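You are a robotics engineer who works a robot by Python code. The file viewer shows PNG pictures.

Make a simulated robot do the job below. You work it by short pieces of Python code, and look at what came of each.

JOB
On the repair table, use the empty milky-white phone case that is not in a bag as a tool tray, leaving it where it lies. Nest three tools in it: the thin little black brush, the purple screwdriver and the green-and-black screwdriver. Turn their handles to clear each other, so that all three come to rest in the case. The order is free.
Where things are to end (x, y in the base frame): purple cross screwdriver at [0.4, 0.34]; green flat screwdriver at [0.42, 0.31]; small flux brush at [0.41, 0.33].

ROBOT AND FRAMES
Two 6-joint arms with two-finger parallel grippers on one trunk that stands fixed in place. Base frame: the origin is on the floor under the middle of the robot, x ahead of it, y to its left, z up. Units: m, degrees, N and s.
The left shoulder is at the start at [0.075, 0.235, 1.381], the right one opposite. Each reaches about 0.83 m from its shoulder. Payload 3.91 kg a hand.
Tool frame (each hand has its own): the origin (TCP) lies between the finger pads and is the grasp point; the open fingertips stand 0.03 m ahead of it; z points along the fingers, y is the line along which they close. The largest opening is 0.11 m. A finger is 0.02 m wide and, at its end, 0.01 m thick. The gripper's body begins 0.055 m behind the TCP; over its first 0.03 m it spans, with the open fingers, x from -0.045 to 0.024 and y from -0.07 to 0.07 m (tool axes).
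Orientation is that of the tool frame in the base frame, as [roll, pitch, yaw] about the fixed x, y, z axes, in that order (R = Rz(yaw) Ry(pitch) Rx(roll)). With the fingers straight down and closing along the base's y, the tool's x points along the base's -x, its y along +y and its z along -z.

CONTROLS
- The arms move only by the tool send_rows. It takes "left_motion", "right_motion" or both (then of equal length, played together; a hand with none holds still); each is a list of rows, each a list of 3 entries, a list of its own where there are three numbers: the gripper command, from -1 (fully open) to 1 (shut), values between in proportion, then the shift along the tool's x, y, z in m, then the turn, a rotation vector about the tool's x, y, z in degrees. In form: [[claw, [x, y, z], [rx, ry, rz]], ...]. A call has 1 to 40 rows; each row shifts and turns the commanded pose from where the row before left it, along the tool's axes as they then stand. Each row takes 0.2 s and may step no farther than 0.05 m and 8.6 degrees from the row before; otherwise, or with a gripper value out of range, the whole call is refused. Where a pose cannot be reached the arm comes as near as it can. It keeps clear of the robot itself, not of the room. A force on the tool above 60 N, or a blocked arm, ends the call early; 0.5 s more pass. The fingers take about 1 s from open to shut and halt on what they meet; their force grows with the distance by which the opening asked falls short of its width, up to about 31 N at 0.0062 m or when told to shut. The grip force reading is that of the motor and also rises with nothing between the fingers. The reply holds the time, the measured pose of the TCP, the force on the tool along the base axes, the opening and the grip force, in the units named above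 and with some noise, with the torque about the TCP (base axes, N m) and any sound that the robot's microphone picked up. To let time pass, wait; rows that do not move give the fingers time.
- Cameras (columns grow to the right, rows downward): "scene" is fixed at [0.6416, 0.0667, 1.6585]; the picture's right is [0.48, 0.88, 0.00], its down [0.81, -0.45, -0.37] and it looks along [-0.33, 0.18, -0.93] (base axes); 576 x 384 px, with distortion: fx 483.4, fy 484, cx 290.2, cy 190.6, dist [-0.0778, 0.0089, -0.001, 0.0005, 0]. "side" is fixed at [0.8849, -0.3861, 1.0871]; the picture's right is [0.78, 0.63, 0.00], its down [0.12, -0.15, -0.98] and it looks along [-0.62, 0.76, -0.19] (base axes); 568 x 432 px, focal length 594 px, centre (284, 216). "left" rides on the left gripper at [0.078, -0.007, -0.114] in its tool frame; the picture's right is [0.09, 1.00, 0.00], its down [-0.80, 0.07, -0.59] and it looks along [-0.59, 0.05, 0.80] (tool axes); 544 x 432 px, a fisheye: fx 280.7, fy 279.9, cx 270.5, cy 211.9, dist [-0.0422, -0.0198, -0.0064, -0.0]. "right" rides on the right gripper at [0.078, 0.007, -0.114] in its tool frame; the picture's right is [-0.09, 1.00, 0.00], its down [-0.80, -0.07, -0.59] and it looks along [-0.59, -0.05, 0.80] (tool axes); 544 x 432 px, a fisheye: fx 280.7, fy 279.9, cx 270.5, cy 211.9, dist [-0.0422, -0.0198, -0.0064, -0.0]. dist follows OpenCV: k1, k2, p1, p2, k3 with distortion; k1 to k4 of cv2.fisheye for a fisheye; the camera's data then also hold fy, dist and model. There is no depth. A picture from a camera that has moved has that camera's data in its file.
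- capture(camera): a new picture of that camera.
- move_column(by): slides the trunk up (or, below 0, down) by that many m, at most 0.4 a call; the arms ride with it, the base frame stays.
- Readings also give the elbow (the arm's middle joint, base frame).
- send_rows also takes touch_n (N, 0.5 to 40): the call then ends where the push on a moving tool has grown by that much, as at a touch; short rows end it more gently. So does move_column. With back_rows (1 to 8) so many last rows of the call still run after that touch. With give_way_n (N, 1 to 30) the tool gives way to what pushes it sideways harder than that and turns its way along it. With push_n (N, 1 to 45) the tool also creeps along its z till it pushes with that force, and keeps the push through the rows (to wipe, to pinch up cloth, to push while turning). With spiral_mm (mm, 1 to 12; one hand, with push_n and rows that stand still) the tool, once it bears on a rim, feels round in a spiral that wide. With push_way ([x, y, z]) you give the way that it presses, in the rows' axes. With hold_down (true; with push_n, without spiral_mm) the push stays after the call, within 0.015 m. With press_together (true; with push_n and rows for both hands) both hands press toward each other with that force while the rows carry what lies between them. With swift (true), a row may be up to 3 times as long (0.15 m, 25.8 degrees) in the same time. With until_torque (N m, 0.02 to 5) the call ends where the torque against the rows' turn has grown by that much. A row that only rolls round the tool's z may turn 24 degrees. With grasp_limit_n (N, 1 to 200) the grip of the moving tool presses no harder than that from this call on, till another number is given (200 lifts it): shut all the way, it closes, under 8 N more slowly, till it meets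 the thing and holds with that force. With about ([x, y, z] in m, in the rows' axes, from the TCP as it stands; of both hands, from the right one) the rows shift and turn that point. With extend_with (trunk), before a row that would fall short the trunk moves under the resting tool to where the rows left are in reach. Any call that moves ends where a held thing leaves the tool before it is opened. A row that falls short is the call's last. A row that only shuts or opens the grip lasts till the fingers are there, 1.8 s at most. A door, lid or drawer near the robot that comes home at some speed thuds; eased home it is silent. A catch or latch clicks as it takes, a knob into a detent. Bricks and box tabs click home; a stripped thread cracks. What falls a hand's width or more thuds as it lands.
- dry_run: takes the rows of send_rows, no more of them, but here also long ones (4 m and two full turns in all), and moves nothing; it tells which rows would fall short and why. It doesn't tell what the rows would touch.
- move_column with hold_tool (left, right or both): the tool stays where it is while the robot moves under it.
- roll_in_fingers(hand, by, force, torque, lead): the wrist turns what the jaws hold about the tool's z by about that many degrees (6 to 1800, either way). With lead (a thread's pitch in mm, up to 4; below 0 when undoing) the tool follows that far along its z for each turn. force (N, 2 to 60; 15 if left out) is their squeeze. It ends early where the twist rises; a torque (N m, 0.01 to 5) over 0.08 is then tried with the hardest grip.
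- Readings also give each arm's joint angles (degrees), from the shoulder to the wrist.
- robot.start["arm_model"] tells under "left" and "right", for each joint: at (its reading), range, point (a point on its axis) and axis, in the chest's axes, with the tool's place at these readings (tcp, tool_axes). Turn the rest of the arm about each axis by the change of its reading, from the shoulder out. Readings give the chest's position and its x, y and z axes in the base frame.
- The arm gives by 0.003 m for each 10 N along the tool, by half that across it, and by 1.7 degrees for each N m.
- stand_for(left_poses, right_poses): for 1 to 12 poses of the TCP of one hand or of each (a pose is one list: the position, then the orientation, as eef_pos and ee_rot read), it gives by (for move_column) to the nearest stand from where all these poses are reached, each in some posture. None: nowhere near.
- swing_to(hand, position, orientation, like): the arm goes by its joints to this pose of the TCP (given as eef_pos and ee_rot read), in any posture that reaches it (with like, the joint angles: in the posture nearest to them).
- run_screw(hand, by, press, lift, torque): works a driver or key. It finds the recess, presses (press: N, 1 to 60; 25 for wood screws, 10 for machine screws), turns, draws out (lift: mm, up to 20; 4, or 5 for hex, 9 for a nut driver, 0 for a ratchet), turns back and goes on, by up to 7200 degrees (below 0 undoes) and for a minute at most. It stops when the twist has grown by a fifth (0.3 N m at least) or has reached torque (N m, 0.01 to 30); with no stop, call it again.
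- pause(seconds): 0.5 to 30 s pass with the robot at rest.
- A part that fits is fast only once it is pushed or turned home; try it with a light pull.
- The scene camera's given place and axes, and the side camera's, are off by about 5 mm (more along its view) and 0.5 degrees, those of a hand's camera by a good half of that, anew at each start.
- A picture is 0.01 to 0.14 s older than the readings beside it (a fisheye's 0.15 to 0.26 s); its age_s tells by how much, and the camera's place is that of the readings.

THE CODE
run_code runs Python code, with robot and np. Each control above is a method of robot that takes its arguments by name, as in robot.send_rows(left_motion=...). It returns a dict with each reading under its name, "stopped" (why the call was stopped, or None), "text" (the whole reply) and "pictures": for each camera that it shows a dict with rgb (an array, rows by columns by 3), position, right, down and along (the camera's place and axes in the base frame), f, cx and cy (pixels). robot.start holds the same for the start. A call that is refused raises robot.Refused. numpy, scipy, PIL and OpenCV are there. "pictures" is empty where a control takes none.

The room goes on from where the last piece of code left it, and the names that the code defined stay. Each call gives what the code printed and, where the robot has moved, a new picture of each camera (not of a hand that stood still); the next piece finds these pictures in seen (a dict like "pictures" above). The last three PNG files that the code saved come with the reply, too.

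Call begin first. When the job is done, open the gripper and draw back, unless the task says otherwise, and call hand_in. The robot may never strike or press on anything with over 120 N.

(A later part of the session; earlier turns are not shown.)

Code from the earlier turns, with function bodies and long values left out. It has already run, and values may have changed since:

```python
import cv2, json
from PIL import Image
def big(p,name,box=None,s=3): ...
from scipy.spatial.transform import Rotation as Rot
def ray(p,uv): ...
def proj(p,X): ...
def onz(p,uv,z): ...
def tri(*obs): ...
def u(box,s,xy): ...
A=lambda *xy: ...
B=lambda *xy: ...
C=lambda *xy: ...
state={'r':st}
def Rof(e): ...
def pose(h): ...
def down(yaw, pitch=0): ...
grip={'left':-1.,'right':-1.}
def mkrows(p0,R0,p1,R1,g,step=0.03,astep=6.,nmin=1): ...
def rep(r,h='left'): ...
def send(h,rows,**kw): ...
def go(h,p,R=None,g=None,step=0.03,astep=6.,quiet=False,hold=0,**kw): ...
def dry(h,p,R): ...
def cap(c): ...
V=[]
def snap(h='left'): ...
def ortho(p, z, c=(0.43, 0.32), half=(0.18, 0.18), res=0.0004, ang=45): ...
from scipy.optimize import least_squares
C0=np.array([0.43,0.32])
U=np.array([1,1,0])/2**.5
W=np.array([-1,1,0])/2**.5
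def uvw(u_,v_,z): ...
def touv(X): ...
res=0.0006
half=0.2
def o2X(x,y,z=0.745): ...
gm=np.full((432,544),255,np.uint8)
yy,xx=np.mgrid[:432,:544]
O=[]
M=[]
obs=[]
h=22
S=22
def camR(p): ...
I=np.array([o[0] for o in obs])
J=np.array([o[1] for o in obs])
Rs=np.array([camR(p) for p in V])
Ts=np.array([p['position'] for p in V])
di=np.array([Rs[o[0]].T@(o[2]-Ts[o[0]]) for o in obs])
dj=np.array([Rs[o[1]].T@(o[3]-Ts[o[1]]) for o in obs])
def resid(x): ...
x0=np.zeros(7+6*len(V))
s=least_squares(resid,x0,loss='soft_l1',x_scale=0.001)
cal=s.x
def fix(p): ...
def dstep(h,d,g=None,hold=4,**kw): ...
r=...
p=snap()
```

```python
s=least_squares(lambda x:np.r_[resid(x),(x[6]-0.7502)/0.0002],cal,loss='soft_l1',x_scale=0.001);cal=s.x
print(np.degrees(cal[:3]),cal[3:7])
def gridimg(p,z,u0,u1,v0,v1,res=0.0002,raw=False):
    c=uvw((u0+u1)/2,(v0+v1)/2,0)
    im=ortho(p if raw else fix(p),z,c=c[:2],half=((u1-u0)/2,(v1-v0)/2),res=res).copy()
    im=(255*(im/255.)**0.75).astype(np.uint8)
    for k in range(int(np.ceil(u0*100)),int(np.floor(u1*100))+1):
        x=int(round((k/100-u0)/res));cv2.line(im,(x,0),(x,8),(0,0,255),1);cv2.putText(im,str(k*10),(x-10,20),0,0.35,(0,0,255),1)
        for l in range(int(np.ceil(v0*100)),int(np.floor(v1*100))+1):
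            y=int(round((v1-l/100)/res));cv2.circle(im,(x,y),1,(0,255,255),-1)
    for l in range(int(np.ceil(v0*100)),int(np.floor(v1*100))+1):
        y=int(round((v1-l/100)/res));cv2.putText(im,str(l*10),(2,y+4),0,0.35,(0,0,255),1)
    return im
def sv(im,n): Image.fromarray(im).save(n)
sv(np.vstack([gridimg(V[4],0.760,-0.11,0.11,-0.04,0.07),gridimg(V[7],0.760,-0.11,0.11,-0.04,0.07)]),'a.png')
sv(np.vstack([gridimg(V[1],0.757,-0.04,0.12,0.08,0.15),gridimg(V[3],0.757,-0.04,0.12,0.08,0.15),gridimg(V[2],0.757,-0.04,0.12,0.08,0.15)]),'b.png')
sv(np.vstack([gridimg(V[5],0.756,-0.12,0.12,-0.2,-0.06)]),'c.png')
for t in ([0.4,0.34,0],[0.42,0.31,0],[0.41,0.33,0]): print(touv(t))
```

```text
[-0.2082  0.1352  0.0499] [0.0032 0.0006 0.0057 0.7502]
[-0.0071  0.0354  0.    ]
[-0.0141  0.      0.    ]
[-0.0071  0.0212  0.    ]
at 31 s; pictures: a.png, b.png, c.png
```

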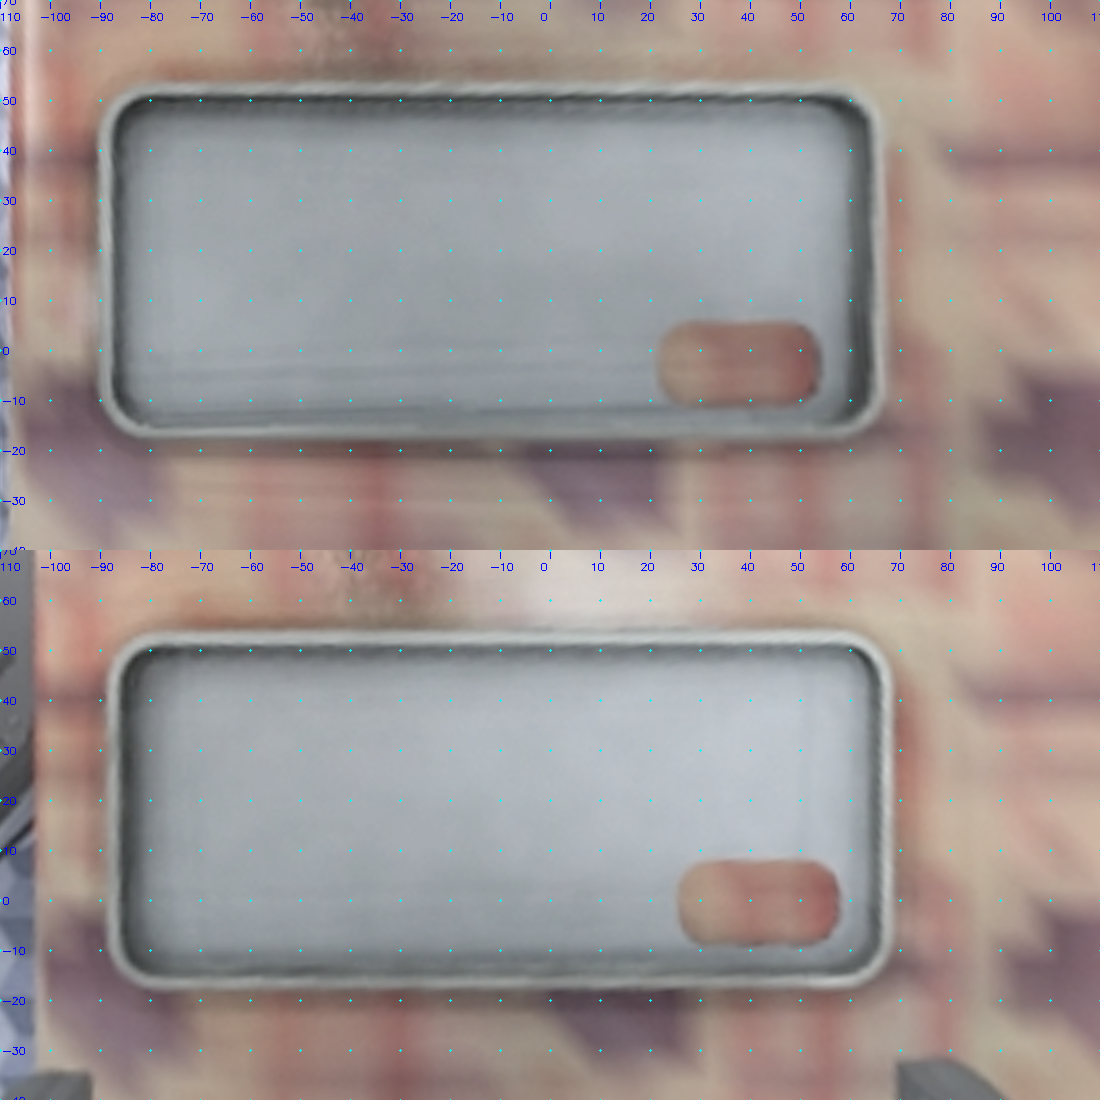

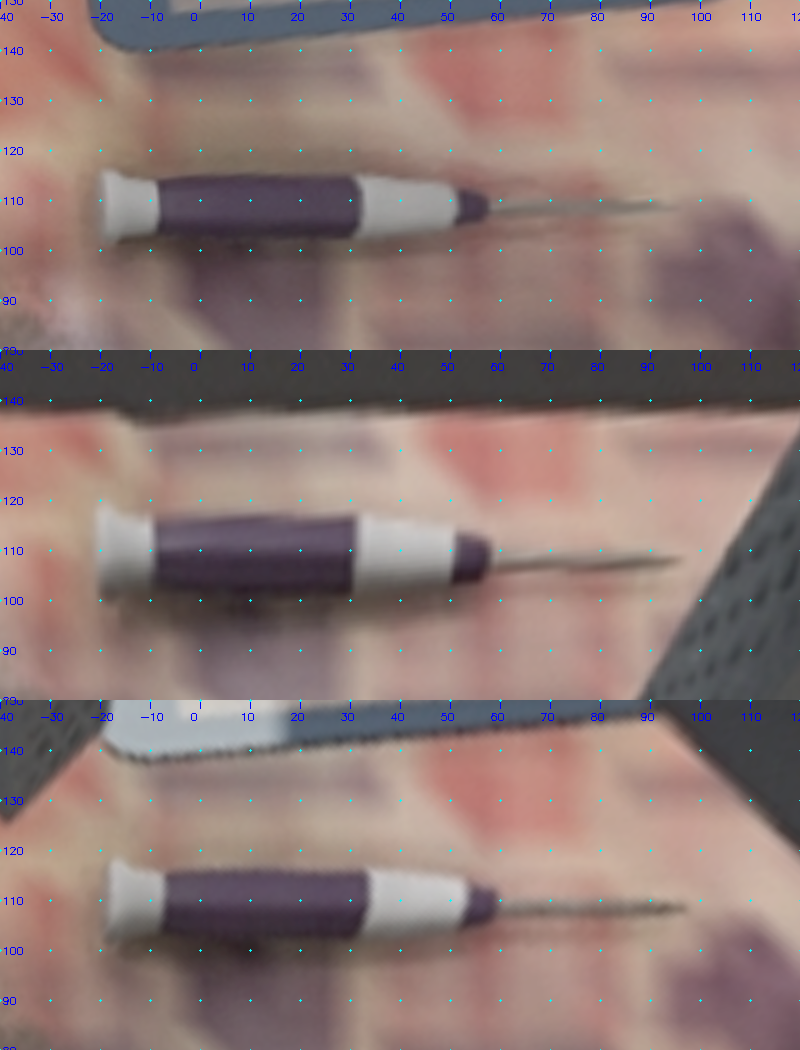

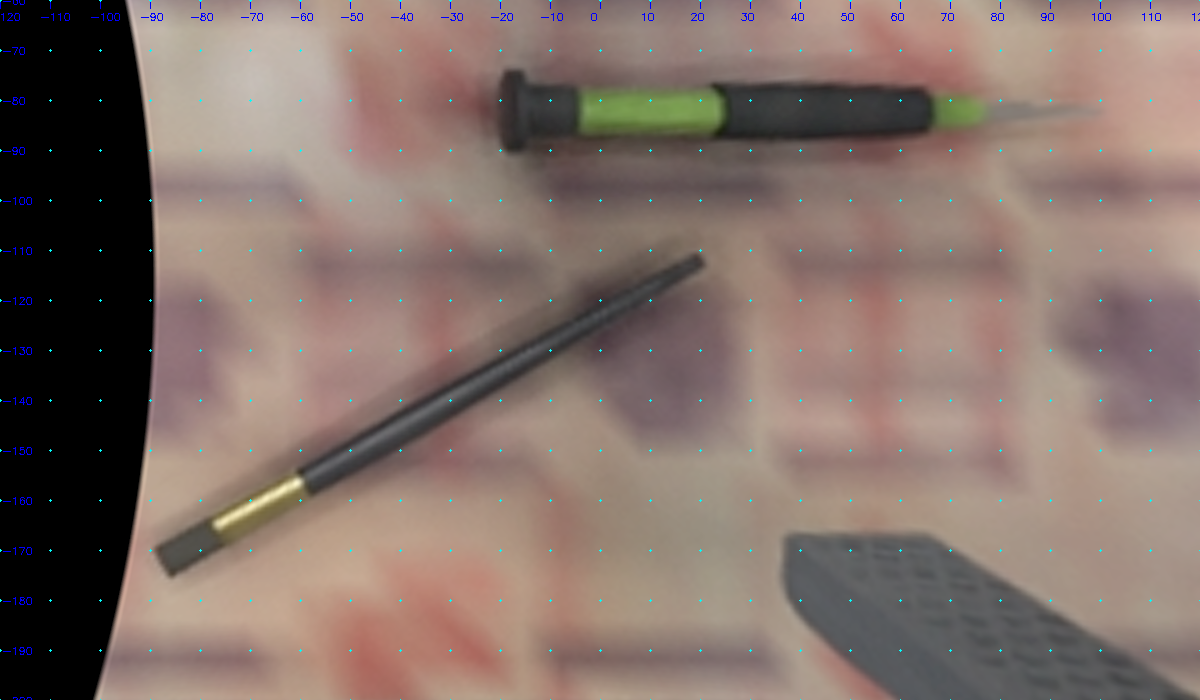

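```python
p=fix(V[8]);P,R=p['pose']
def toolpt(p,uv,x=0.01):
    P,R=p['pose'];o,d=ray(p,uv);o=R.inv().apply(o-P);d=R.inv().apply(d)
    return o+d*(x-o[0])/d[0]
for xy in [(303,480),(468,495),(308,410),(460,412),(325,388),(440,392),(262,495),(505,510)]:
    print(xy,toolpt(p,u((170,60),4,xy)))
def gcmd(w): return 1-2*w/0.11
def fine(h,p,R,tol=0.0006,n=3,**kw):
    for i in range(n):
        p0,R0=pose(h)
        if np.linalg.norm(p0-p)<tol and (R0.inv()*R).magnitude()<np.radians(0.35): break
        r=go(h,p,R,quiet=True,hold=1,**kw)
        if r['stopped']: print(r['stopped']);break
    p0,R0=pose(h);print('uvz',touv(p0)*1000,'rot',state['r'][h+'_ee_rot'],'F',state['r'][h+'_force'],'gap',state['r'][h+'_finger_gap'])
go('left',uvw(0.036,-0.082,0.83),down(45),g=gcmd(0.032),hold=3)
go('left',uvw(0.036,-0.082,0.805),down(45))
fine('left',uvw(0.036,-0.082,0.805),down(45))
p=snap()
sv(gridimg(p,0.7565,-0.04,0.12,-0.13,-0.04),'a.png')
big(p,'b.png',(170,40,370,260),4)
```

```text
(303, 480) [ 0.01   -0.0075 -0.0007]
(468, 495) [ 0.01    0.0109 -0.0014]
(308, 410) [ 0.01   -0.0082  0.0168]
(460, 412) [0.01   0.011  0.0194]
(325, 388) [ 0.01   -0.0065  0.0235]
(440, 392) [0.01   0.0086 0.0249]
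(262, 495) [ 0.01   -0.0117 -0.0046]
(505, 510) [ 0.01    0.0149 -0.004 ]
left t 32.6 pos [0.5116 0.2869 0.8294] rot [-179.8, -0.4, -134.8] F [0.1, -0.5, -0.1] gap 0.032 gf 0.0 stop None
left t 33.3 pos [0.5151 0.2898 0.8047] rot [179.9, 0.2, -134.8] F [0.4, -0.2, 0.5] gap 0.032 gf 0.1 stop None
uvz [ 35.8503 -83.3679 805.1   ] rot [-180.0, -0.1, -134.7] F [-0.1, -0.4, 0.3] gap 0.032
at 36 s; pictures: scene, left, side, a.png, b.png
```

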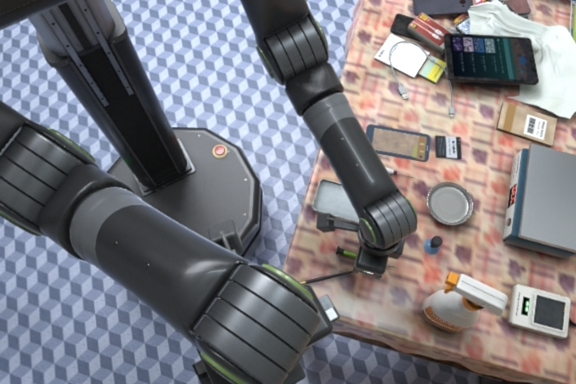

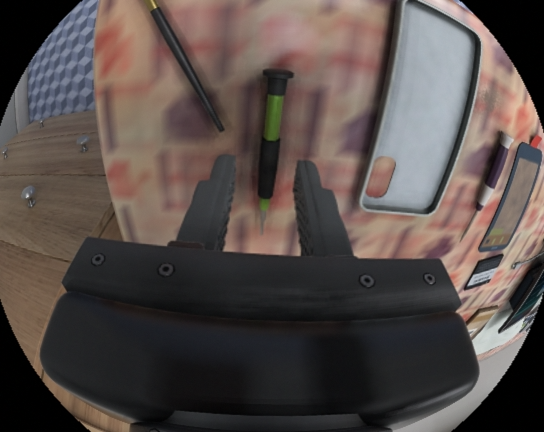

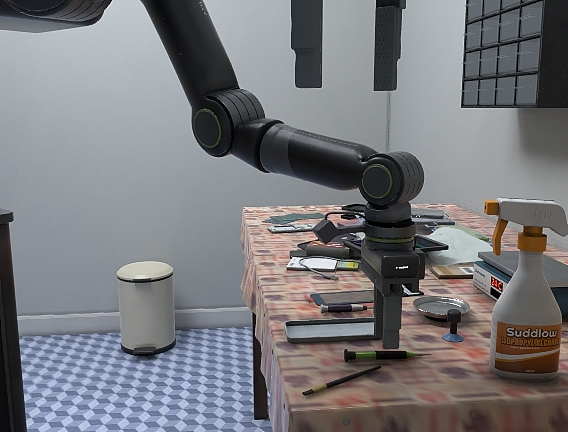

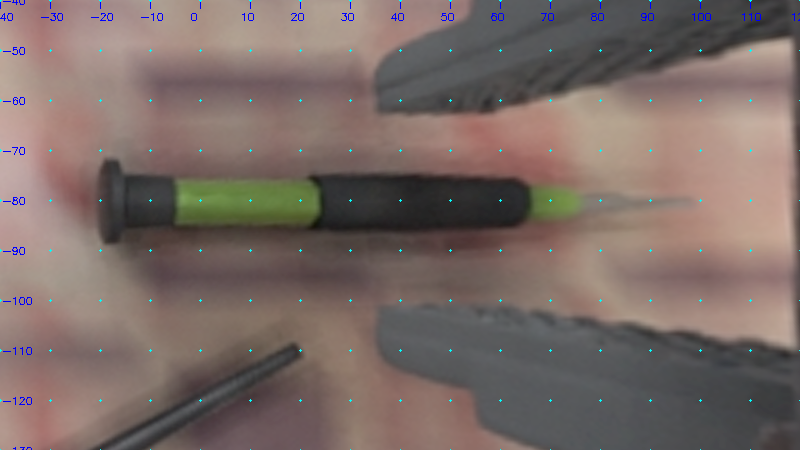

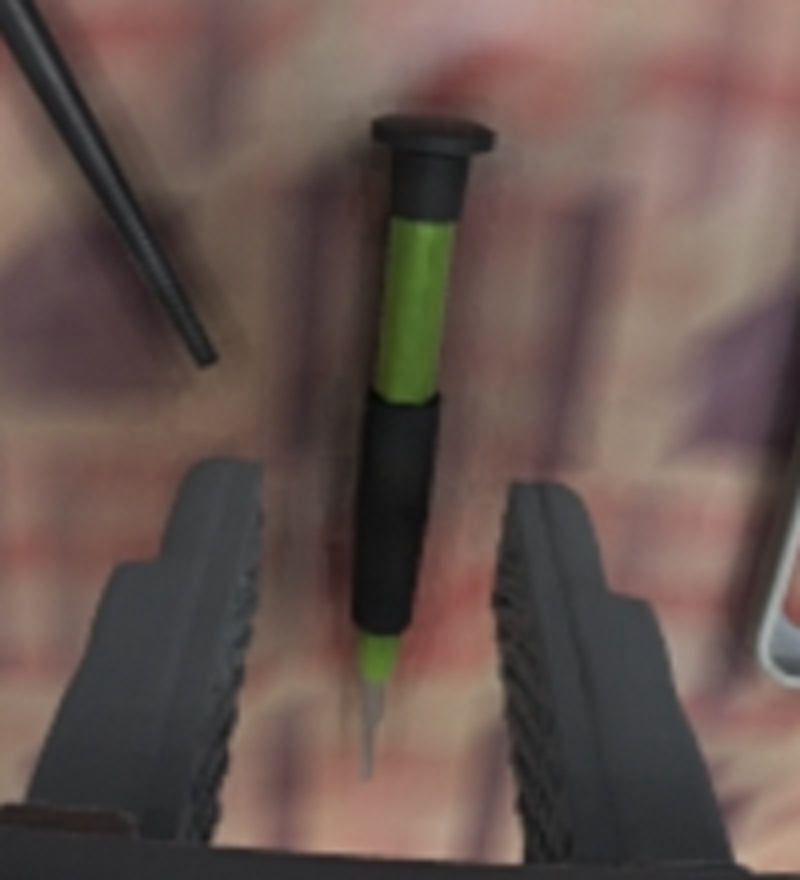

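```python
def show(h='left'):
    r=state['r'];print('uvz',touv(pose(h)[0])*1000,'rot',r[h+'_ee_rot'],'F',r[h+'_force'],'gap',r[h+'_finger_gap'],'gf',r[h+'_finger_force'],'stop',r['stopped'])
    for l in r['text'].split('\n'):
        if 'sound' in l or 'heard' in l: print(l)
def rel(du,dv,dz,h='left',step=0.01,hold=2,dyaw=0,g=None,**kw):
    p0,R0=pose(h)
    if g is not None: grip[h]=g
    R1=Rot.from_euler('z',dyaw,degrees=True)*R0
    r=send(h,mkrows(p0,R0,p0+du*U+dv*W+[0,0,dz],R1,grip[h],step)+[[grip[h],[0,0,0],[0,0,0]]]*hold,**kw);show(h);return r
rel(0,0.001,-0.012,g=gcmd(0.024),step=0.004)
rel(0,0,0.7825-pose('left')[0][2],step=0.002,touch_n=3)
p=snap();show()
sv(gridimg(p,0.7565,-0.04,0.12,-0.13,-0.04),'a.png')
```

```text
uvz [ 34.7189 -82.9436 793.7   ] rot [-180.0, -0.2, -134.7] F [0.1, 0.5, -0.3] gap 0.0243 gf 0.2 stop None
uvz [ 34.9311 -83.58   781.1   ] rot [-180.0, -0.2, -134.7] F [-0.7, 0.8, 0.4] gap 0.0243 gf 0.0 stop None
uvz [ 34.9311 -83.58   781.1   ] rot [-180.0, -0.2, -134.7] F [-0.7, 0.8, 0.4] gap 0.0243 gf 0.0 stop None
at 39 s; pictures: scene, left, side, a.png
```

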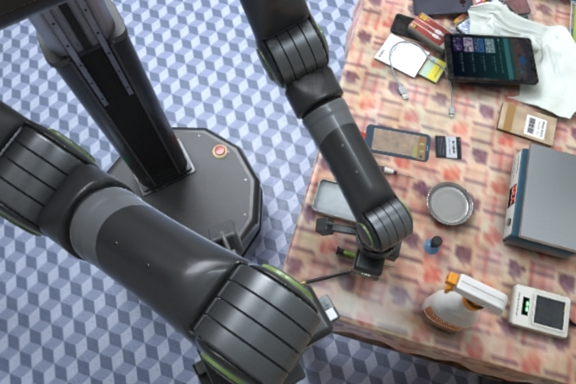

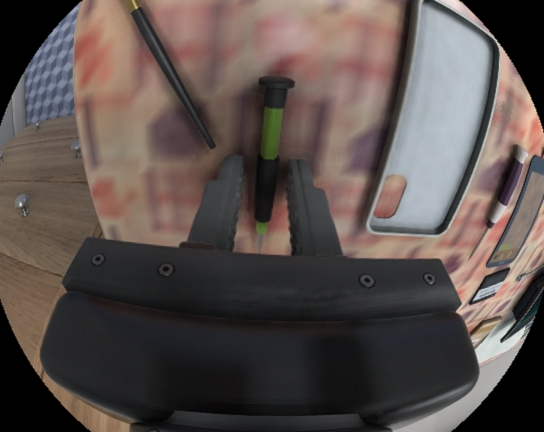

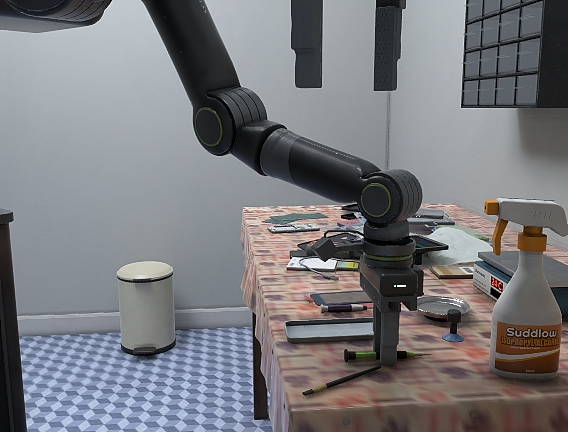

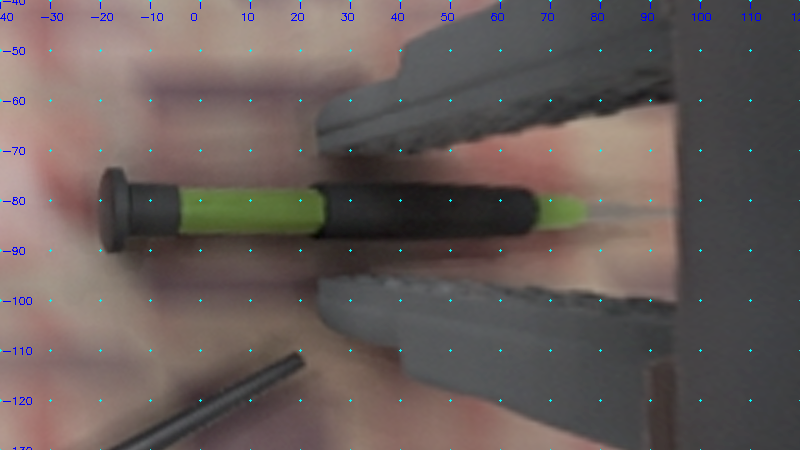

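```python
rel(0,0.0005,0.001)
grip['left']=1
r=send('left',[[1,[0,0,0],[0,0,0]]]*3,grasp_limit_n=10);show()
pg=snap();show()
rel(0,0,0.03,step=0.006)
p=snap()
sv(np.vstack([gridimg(pg,0.7565,-0.04,0.12,-0.13,-0.04),gridimg(p,0.7565+p['pose'][0][2]-pg['pose'][0][2],-0.04,0.12,-0.13,-0.04)]),'a.png')
big(cap('side'),'b.png',(270,280,450,400),5)
```

```text
uvz [ 35.7796 -81.6001 782.7   ] rot [-180.0, -0.2, -134.7] F [-0.6, 0.5, 0.1] gap 0.0243 gf 0.1 stop None
uvz [ 35.426  -81.6708 783.    ] rot [180.0, -0.1, -134.6] F [0.1, 0.3, 0.3] gap 0.0113 gf 8.4 stop None
uvz [ 35.426  -81.6708 783.    ] rot [180.0, -0.1, -134.6] F [0.1, 0.3, 0.3] gap 0.0113 gf 8.4 stop None
uvz [ 35.2846 -82.9436 812.7   ] rot [180.0, -0.2, -134.6] F [-0.8, 0.6, 0.2] gap 0.0113 gf 7.9 stop None
at 45 s; pictures: scene, left, side, a.png, b.png
```

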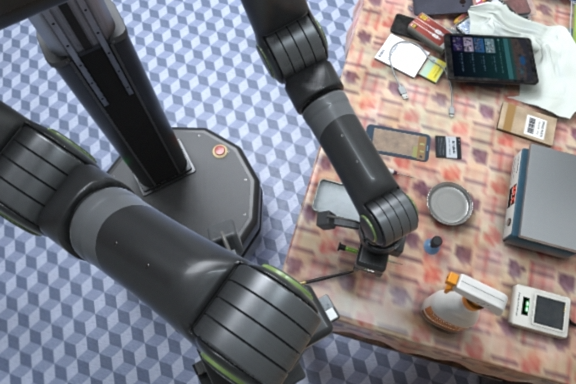

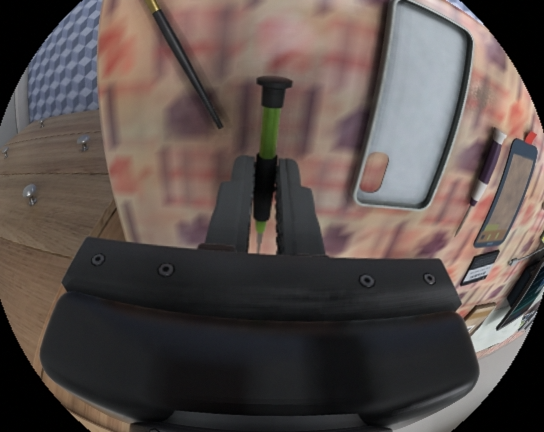

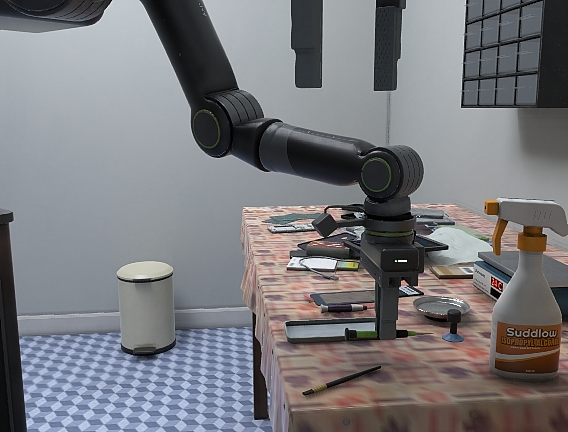

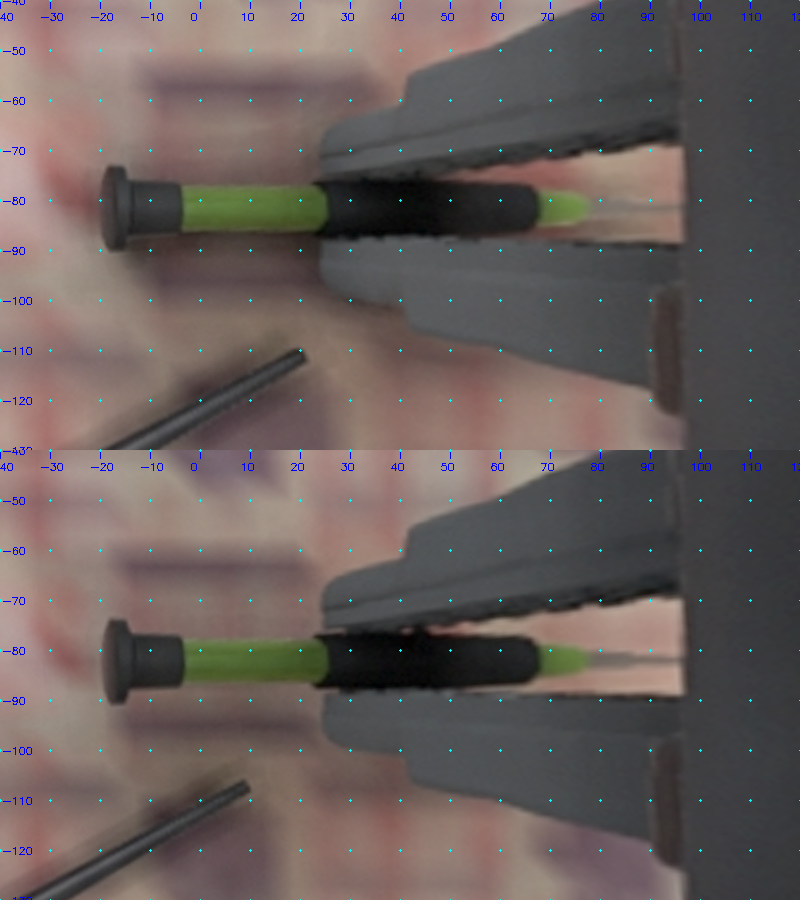

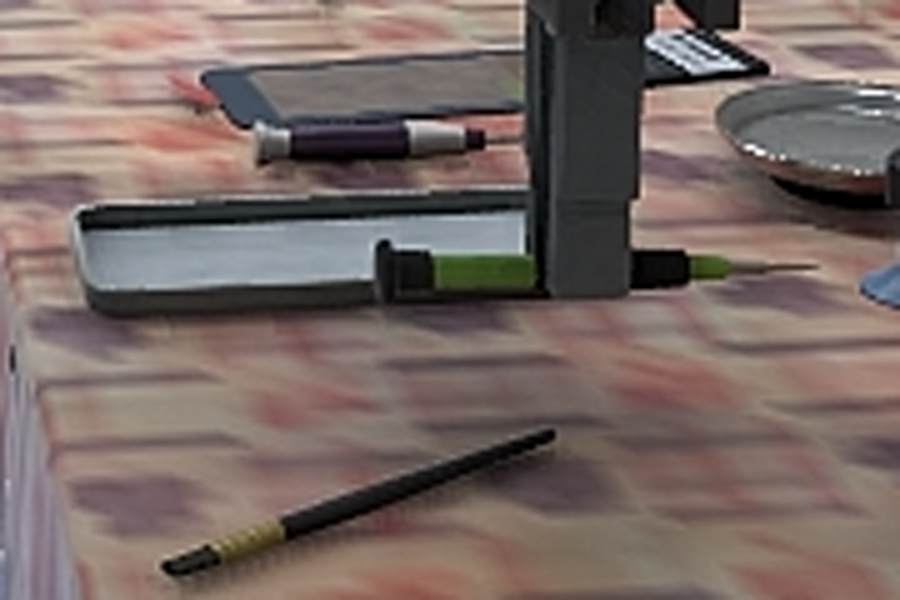

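```python
go('left',uvw(-0.021,0.003,0.812),down(42),step=0.015,hold=2);show()
go('left',uvw(-0.021,0.003,0.797),down(42),step=0.004,hold=2);show()
p=snap()
z=p['pose'][0][2]
sv(np.vstack([gridimg(p,0.760,-0.11,0.09,-0.035,0.065),gridimg(p,z-0.0265,-0.11,0.09,-0.035,0.065)]),'a.png')
big(cap('side'),'b.png',(270,280,450,400),5)
```

```text
left t 47.1 pos [0.4098 0.3066 0.8115] rot [-180.0, 0.0, -138.3] F [-1.1, 0.4, 0.2] gap 0.0113 gf 8.1 stop None
uvz [-23.7588   4.8083 811.5   ] rot [-180.0, 0.0, -138.3] F [-1.1, 0.4, 0.2] gap 0.0113 gf 8.1 stop None
left t 48.4 pos [0.4158 0.3078 0.7986] rot [-180.0, -0.1, -137.9] F [0.3, -0.2, 0.2] gap 0.0113 gf 8.1 stop None
uvz [-18.6676   1.4142 798.6   ] rot [-180.0, -0.1, -137.9] F [0.3, -0.2, 0.2] gap 0.0113 gf 8.1 stop None
at 49 s; pictures: scene, left, side, a.png, b.png
```

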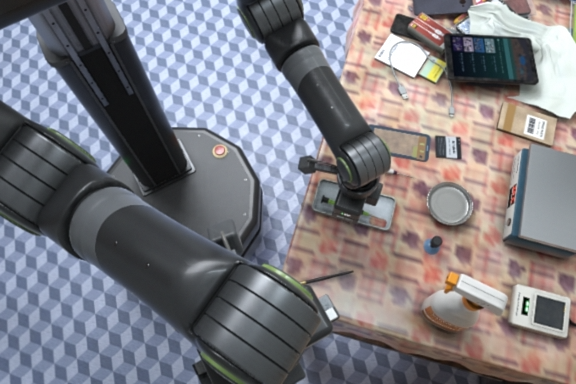

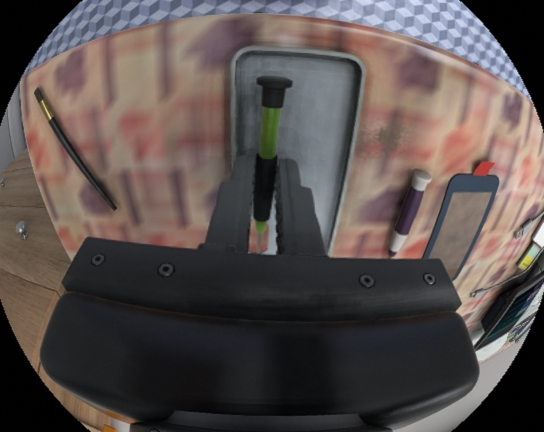

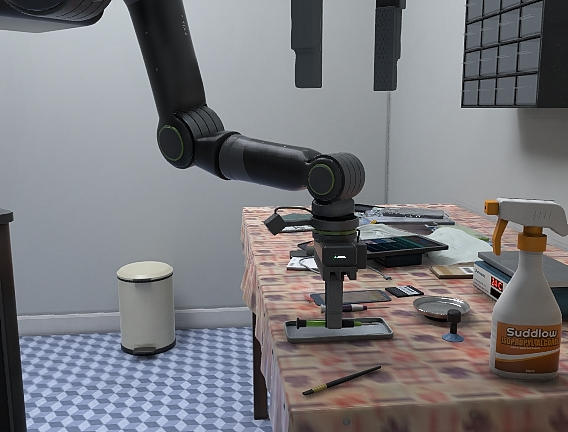

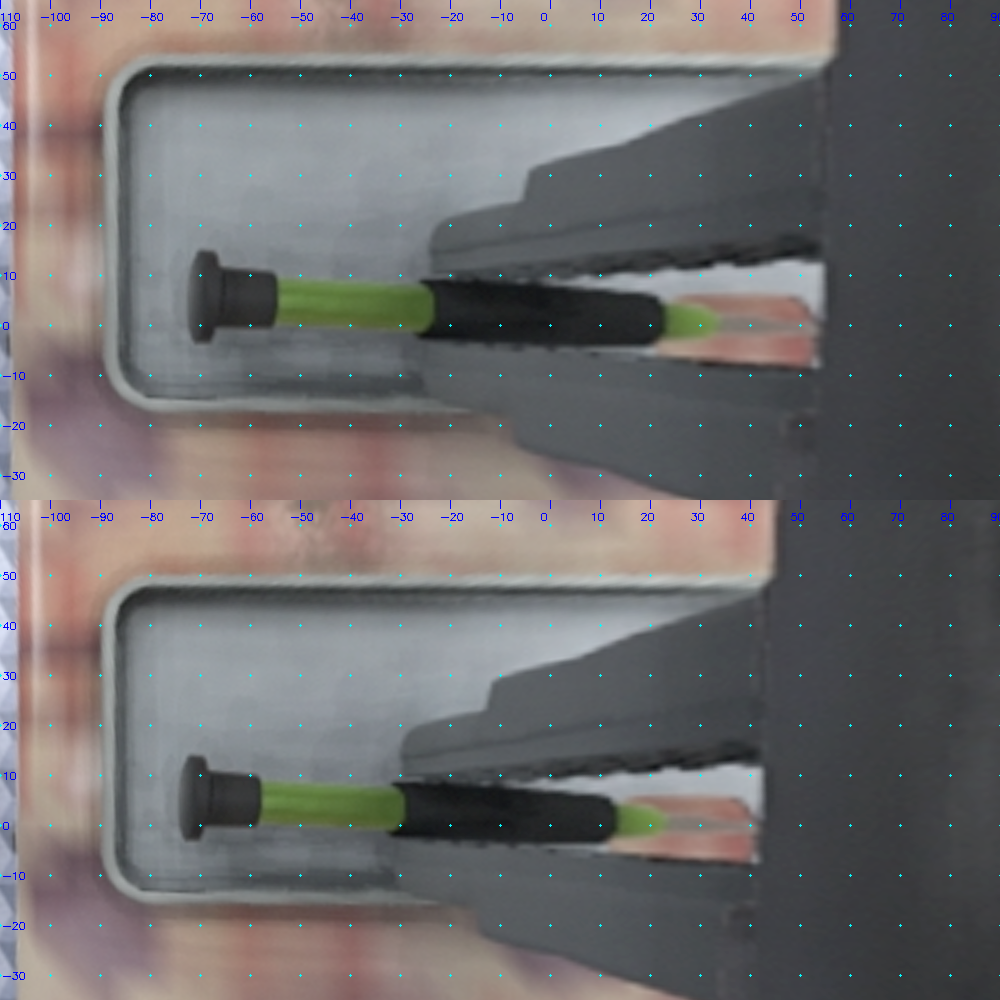

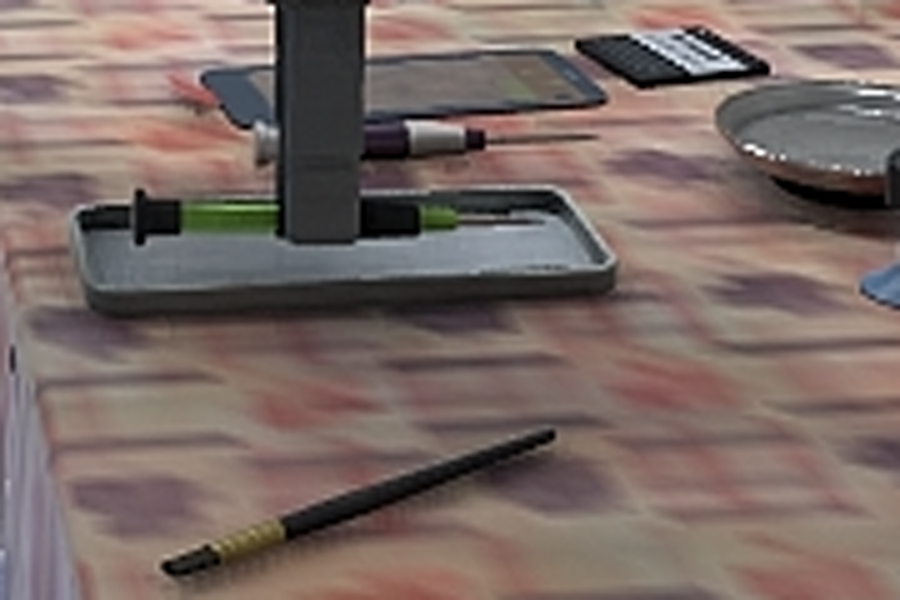

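```python
rel(-0.001,0.0015,-0.006,step=0.002)
p=snap();a=gridimg(p,0.760,-0.11,0.09,-0.035,0.065)
rel(0,0,-0.005,step=0.001,touch_n=2.5)
p=snap();b=gridimg(p,0.760,-0.11,0.09,-0.035,0.065)
sv(np.vstack([a,b]),'a.png')
big(cap('side'),'b.png',(270,280,450,400),5)
```

```text
uvz [-21.5668   4.1719 793.    ] rot [179.9, -0.1, -137.9] F [-0.2, 0.3, -0.1] gap 0.0113 gf 7.9 stop None
uvz [-20.2233   4.3841 787.    ] rot [179.9, -0.1, -137.9] F [0.6, 0.4, -0.3] gap 0.0113 gf 8.5 stop None
at 53 s; pictures: scene, left, side, a.png, b.png
```

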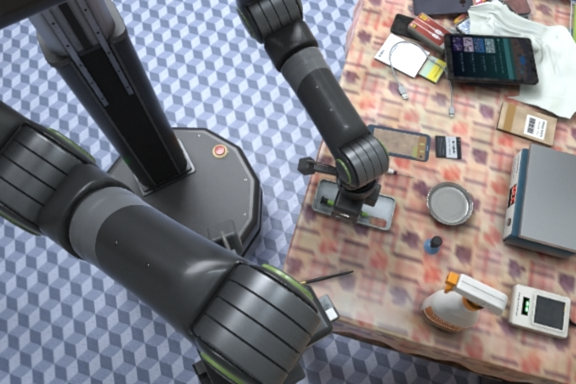

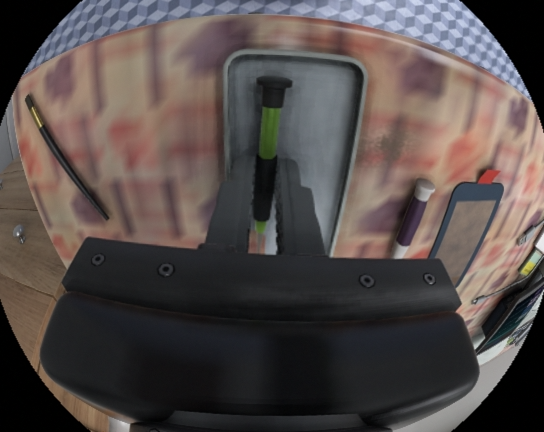

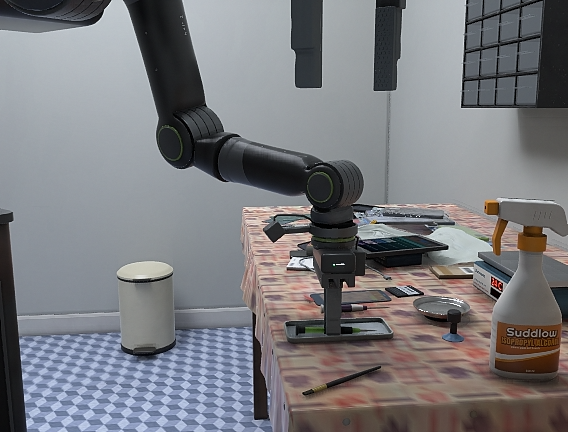

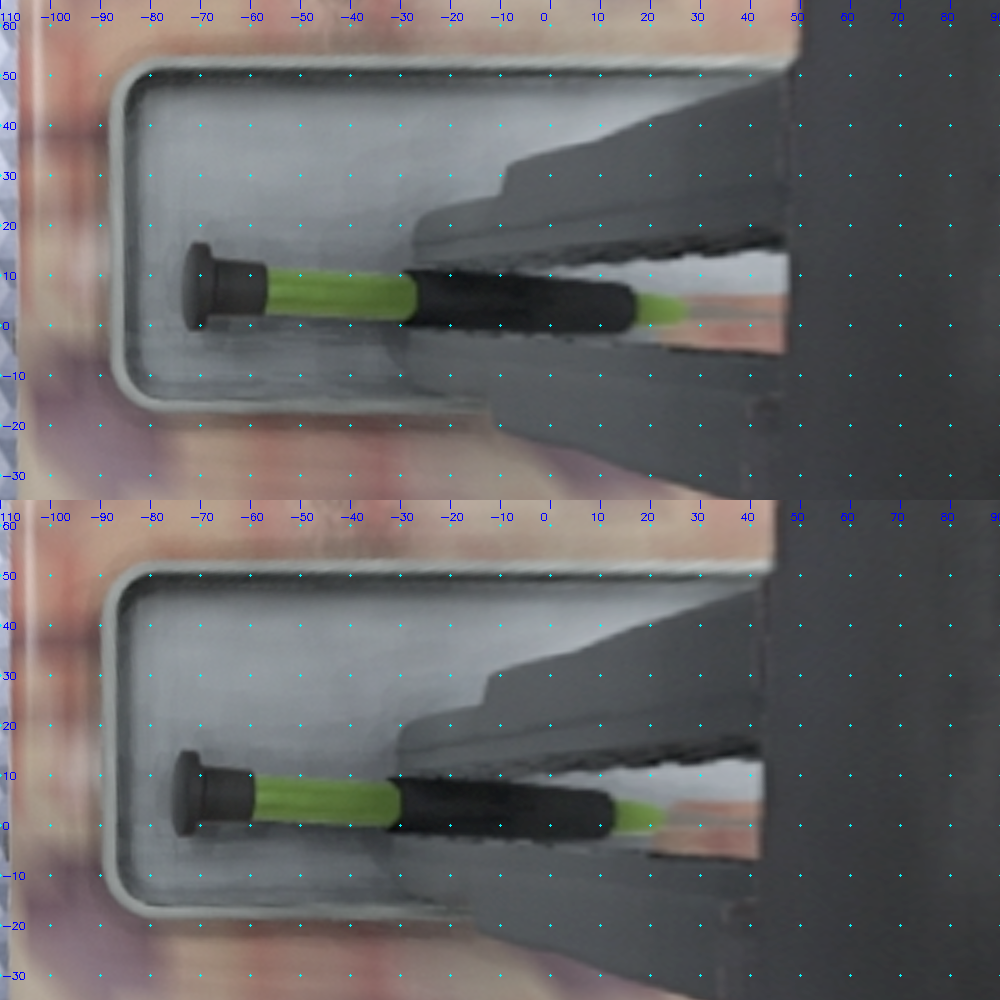

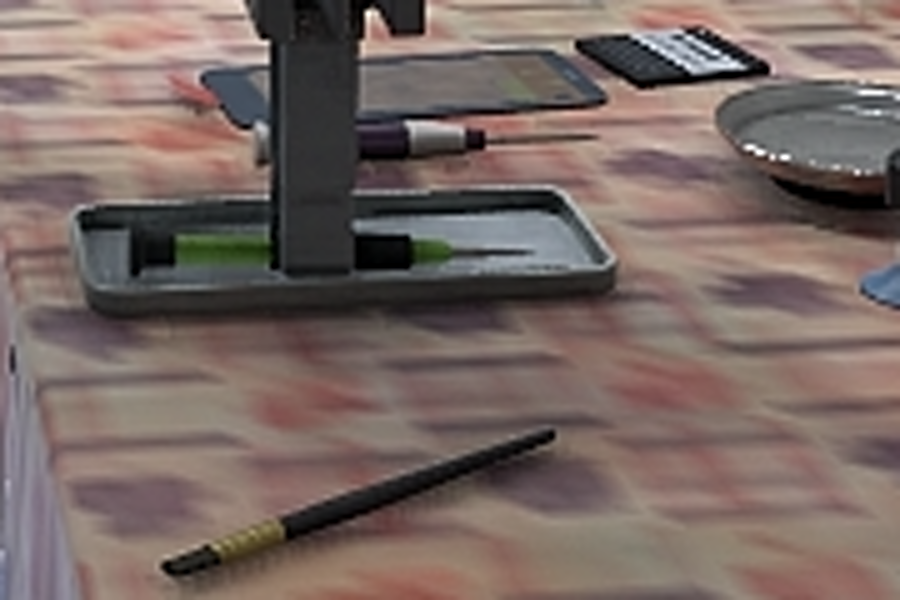

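```python
rel(0,-0.0007,-0.001,hold=4)
for k in range(5):
    if state['r']['left_force'][2]>0.8 or pose('left')[0][2]<0.7835: break
    rel(0,0,-0.0007,hold=4)
p=snap();sv(gridimg(p,0.760,-0.11,0.09,-0.035,0.065),'a.png')
big(cap('side'),'b.png',(270,280,450,400),5)
```

```text
uvz [-19.7283   2.3335 786.8   ] rot [179.9, -0.1, -137.9] F [-0.7, -0.1, 0.3] gap 0.0082 gf 9.7 stop None
uvz [-19.8697   3.3234 786.7   ] rot [179.9, -0.2, -137.9] F [0.5, -1.3, 0.1] gap 0.0082 gf 9.3 stop None
uvz [-19.799    3.2527 786.7   ] rot [179.9, -0.2, -137.9] F [-0.7, -0.1, 2.9] gap 0.0082 gf 9.4 stop None
at 57 s; pictures: scene, left, side, a.png, b.png
```

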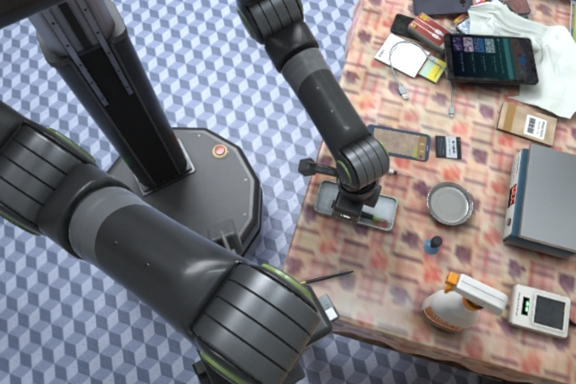

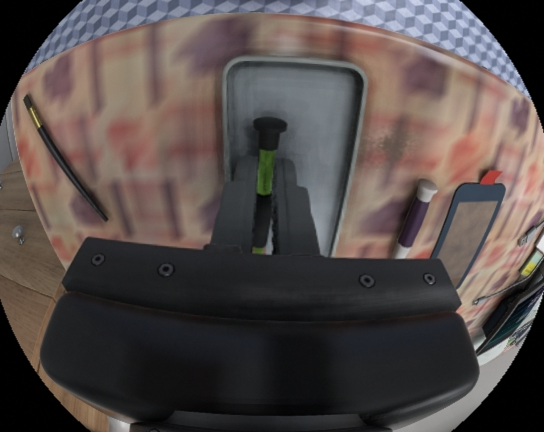

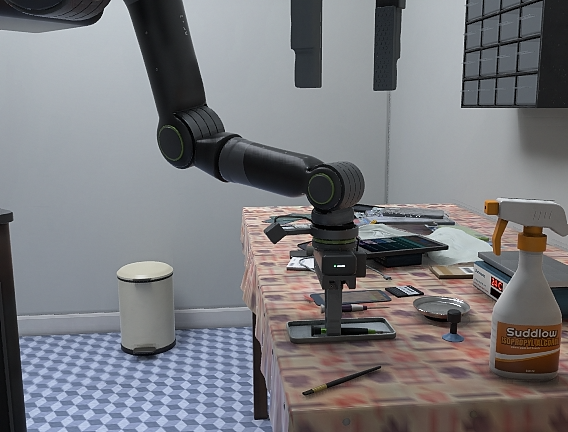

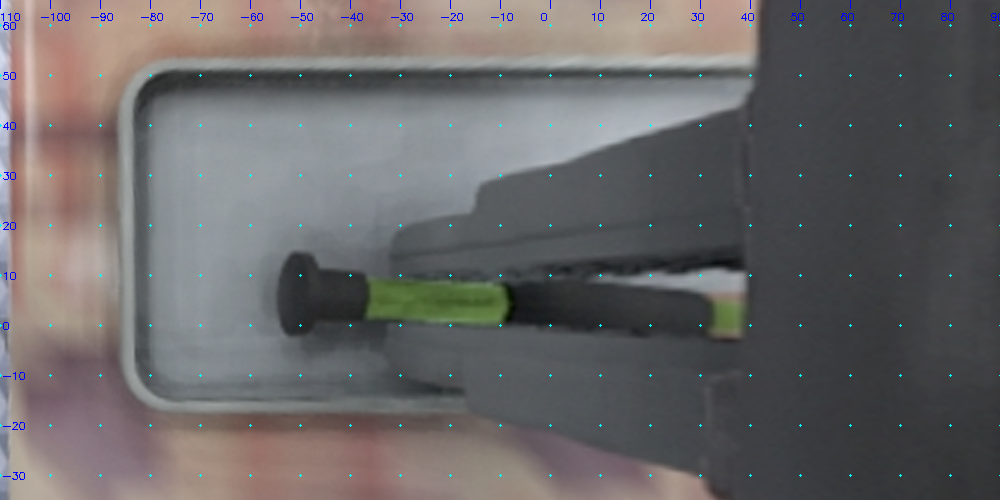

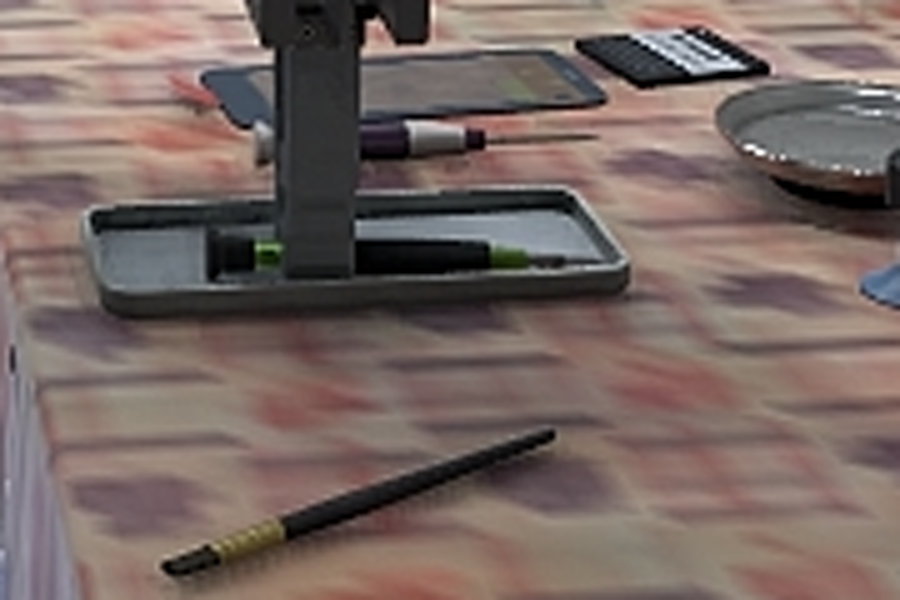

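```python
rel(0,0,0.0008,hold=2)
grip['left']=gcmd(0.0135)
r=send('left',[[grip['left'],[0,0,0],[0,0,0]]]*4);show()
p=snap();sv(gridimg(p,0.760,-0.11,0.09,-0.035,0.065),'a.png')
big(cap('side'),'b.png',(280,300,410,360),8)
```

```text
uvz [-20.3647   3.3941 784.2   ] rot [179.9, -0.2, -137.9] F [0.1, -0.2, 0.3] gap 0.0082 gf 9.3 stop None
uvz [-21.0011   3.182  784.4   ] rot [179.9, 0.2, -137.9] F [0.0, 0.3, 0.4] gap 0.0141 gf 0.0 stop None
at 59 s; pictures: scene, left, side, a.png, b.png
```

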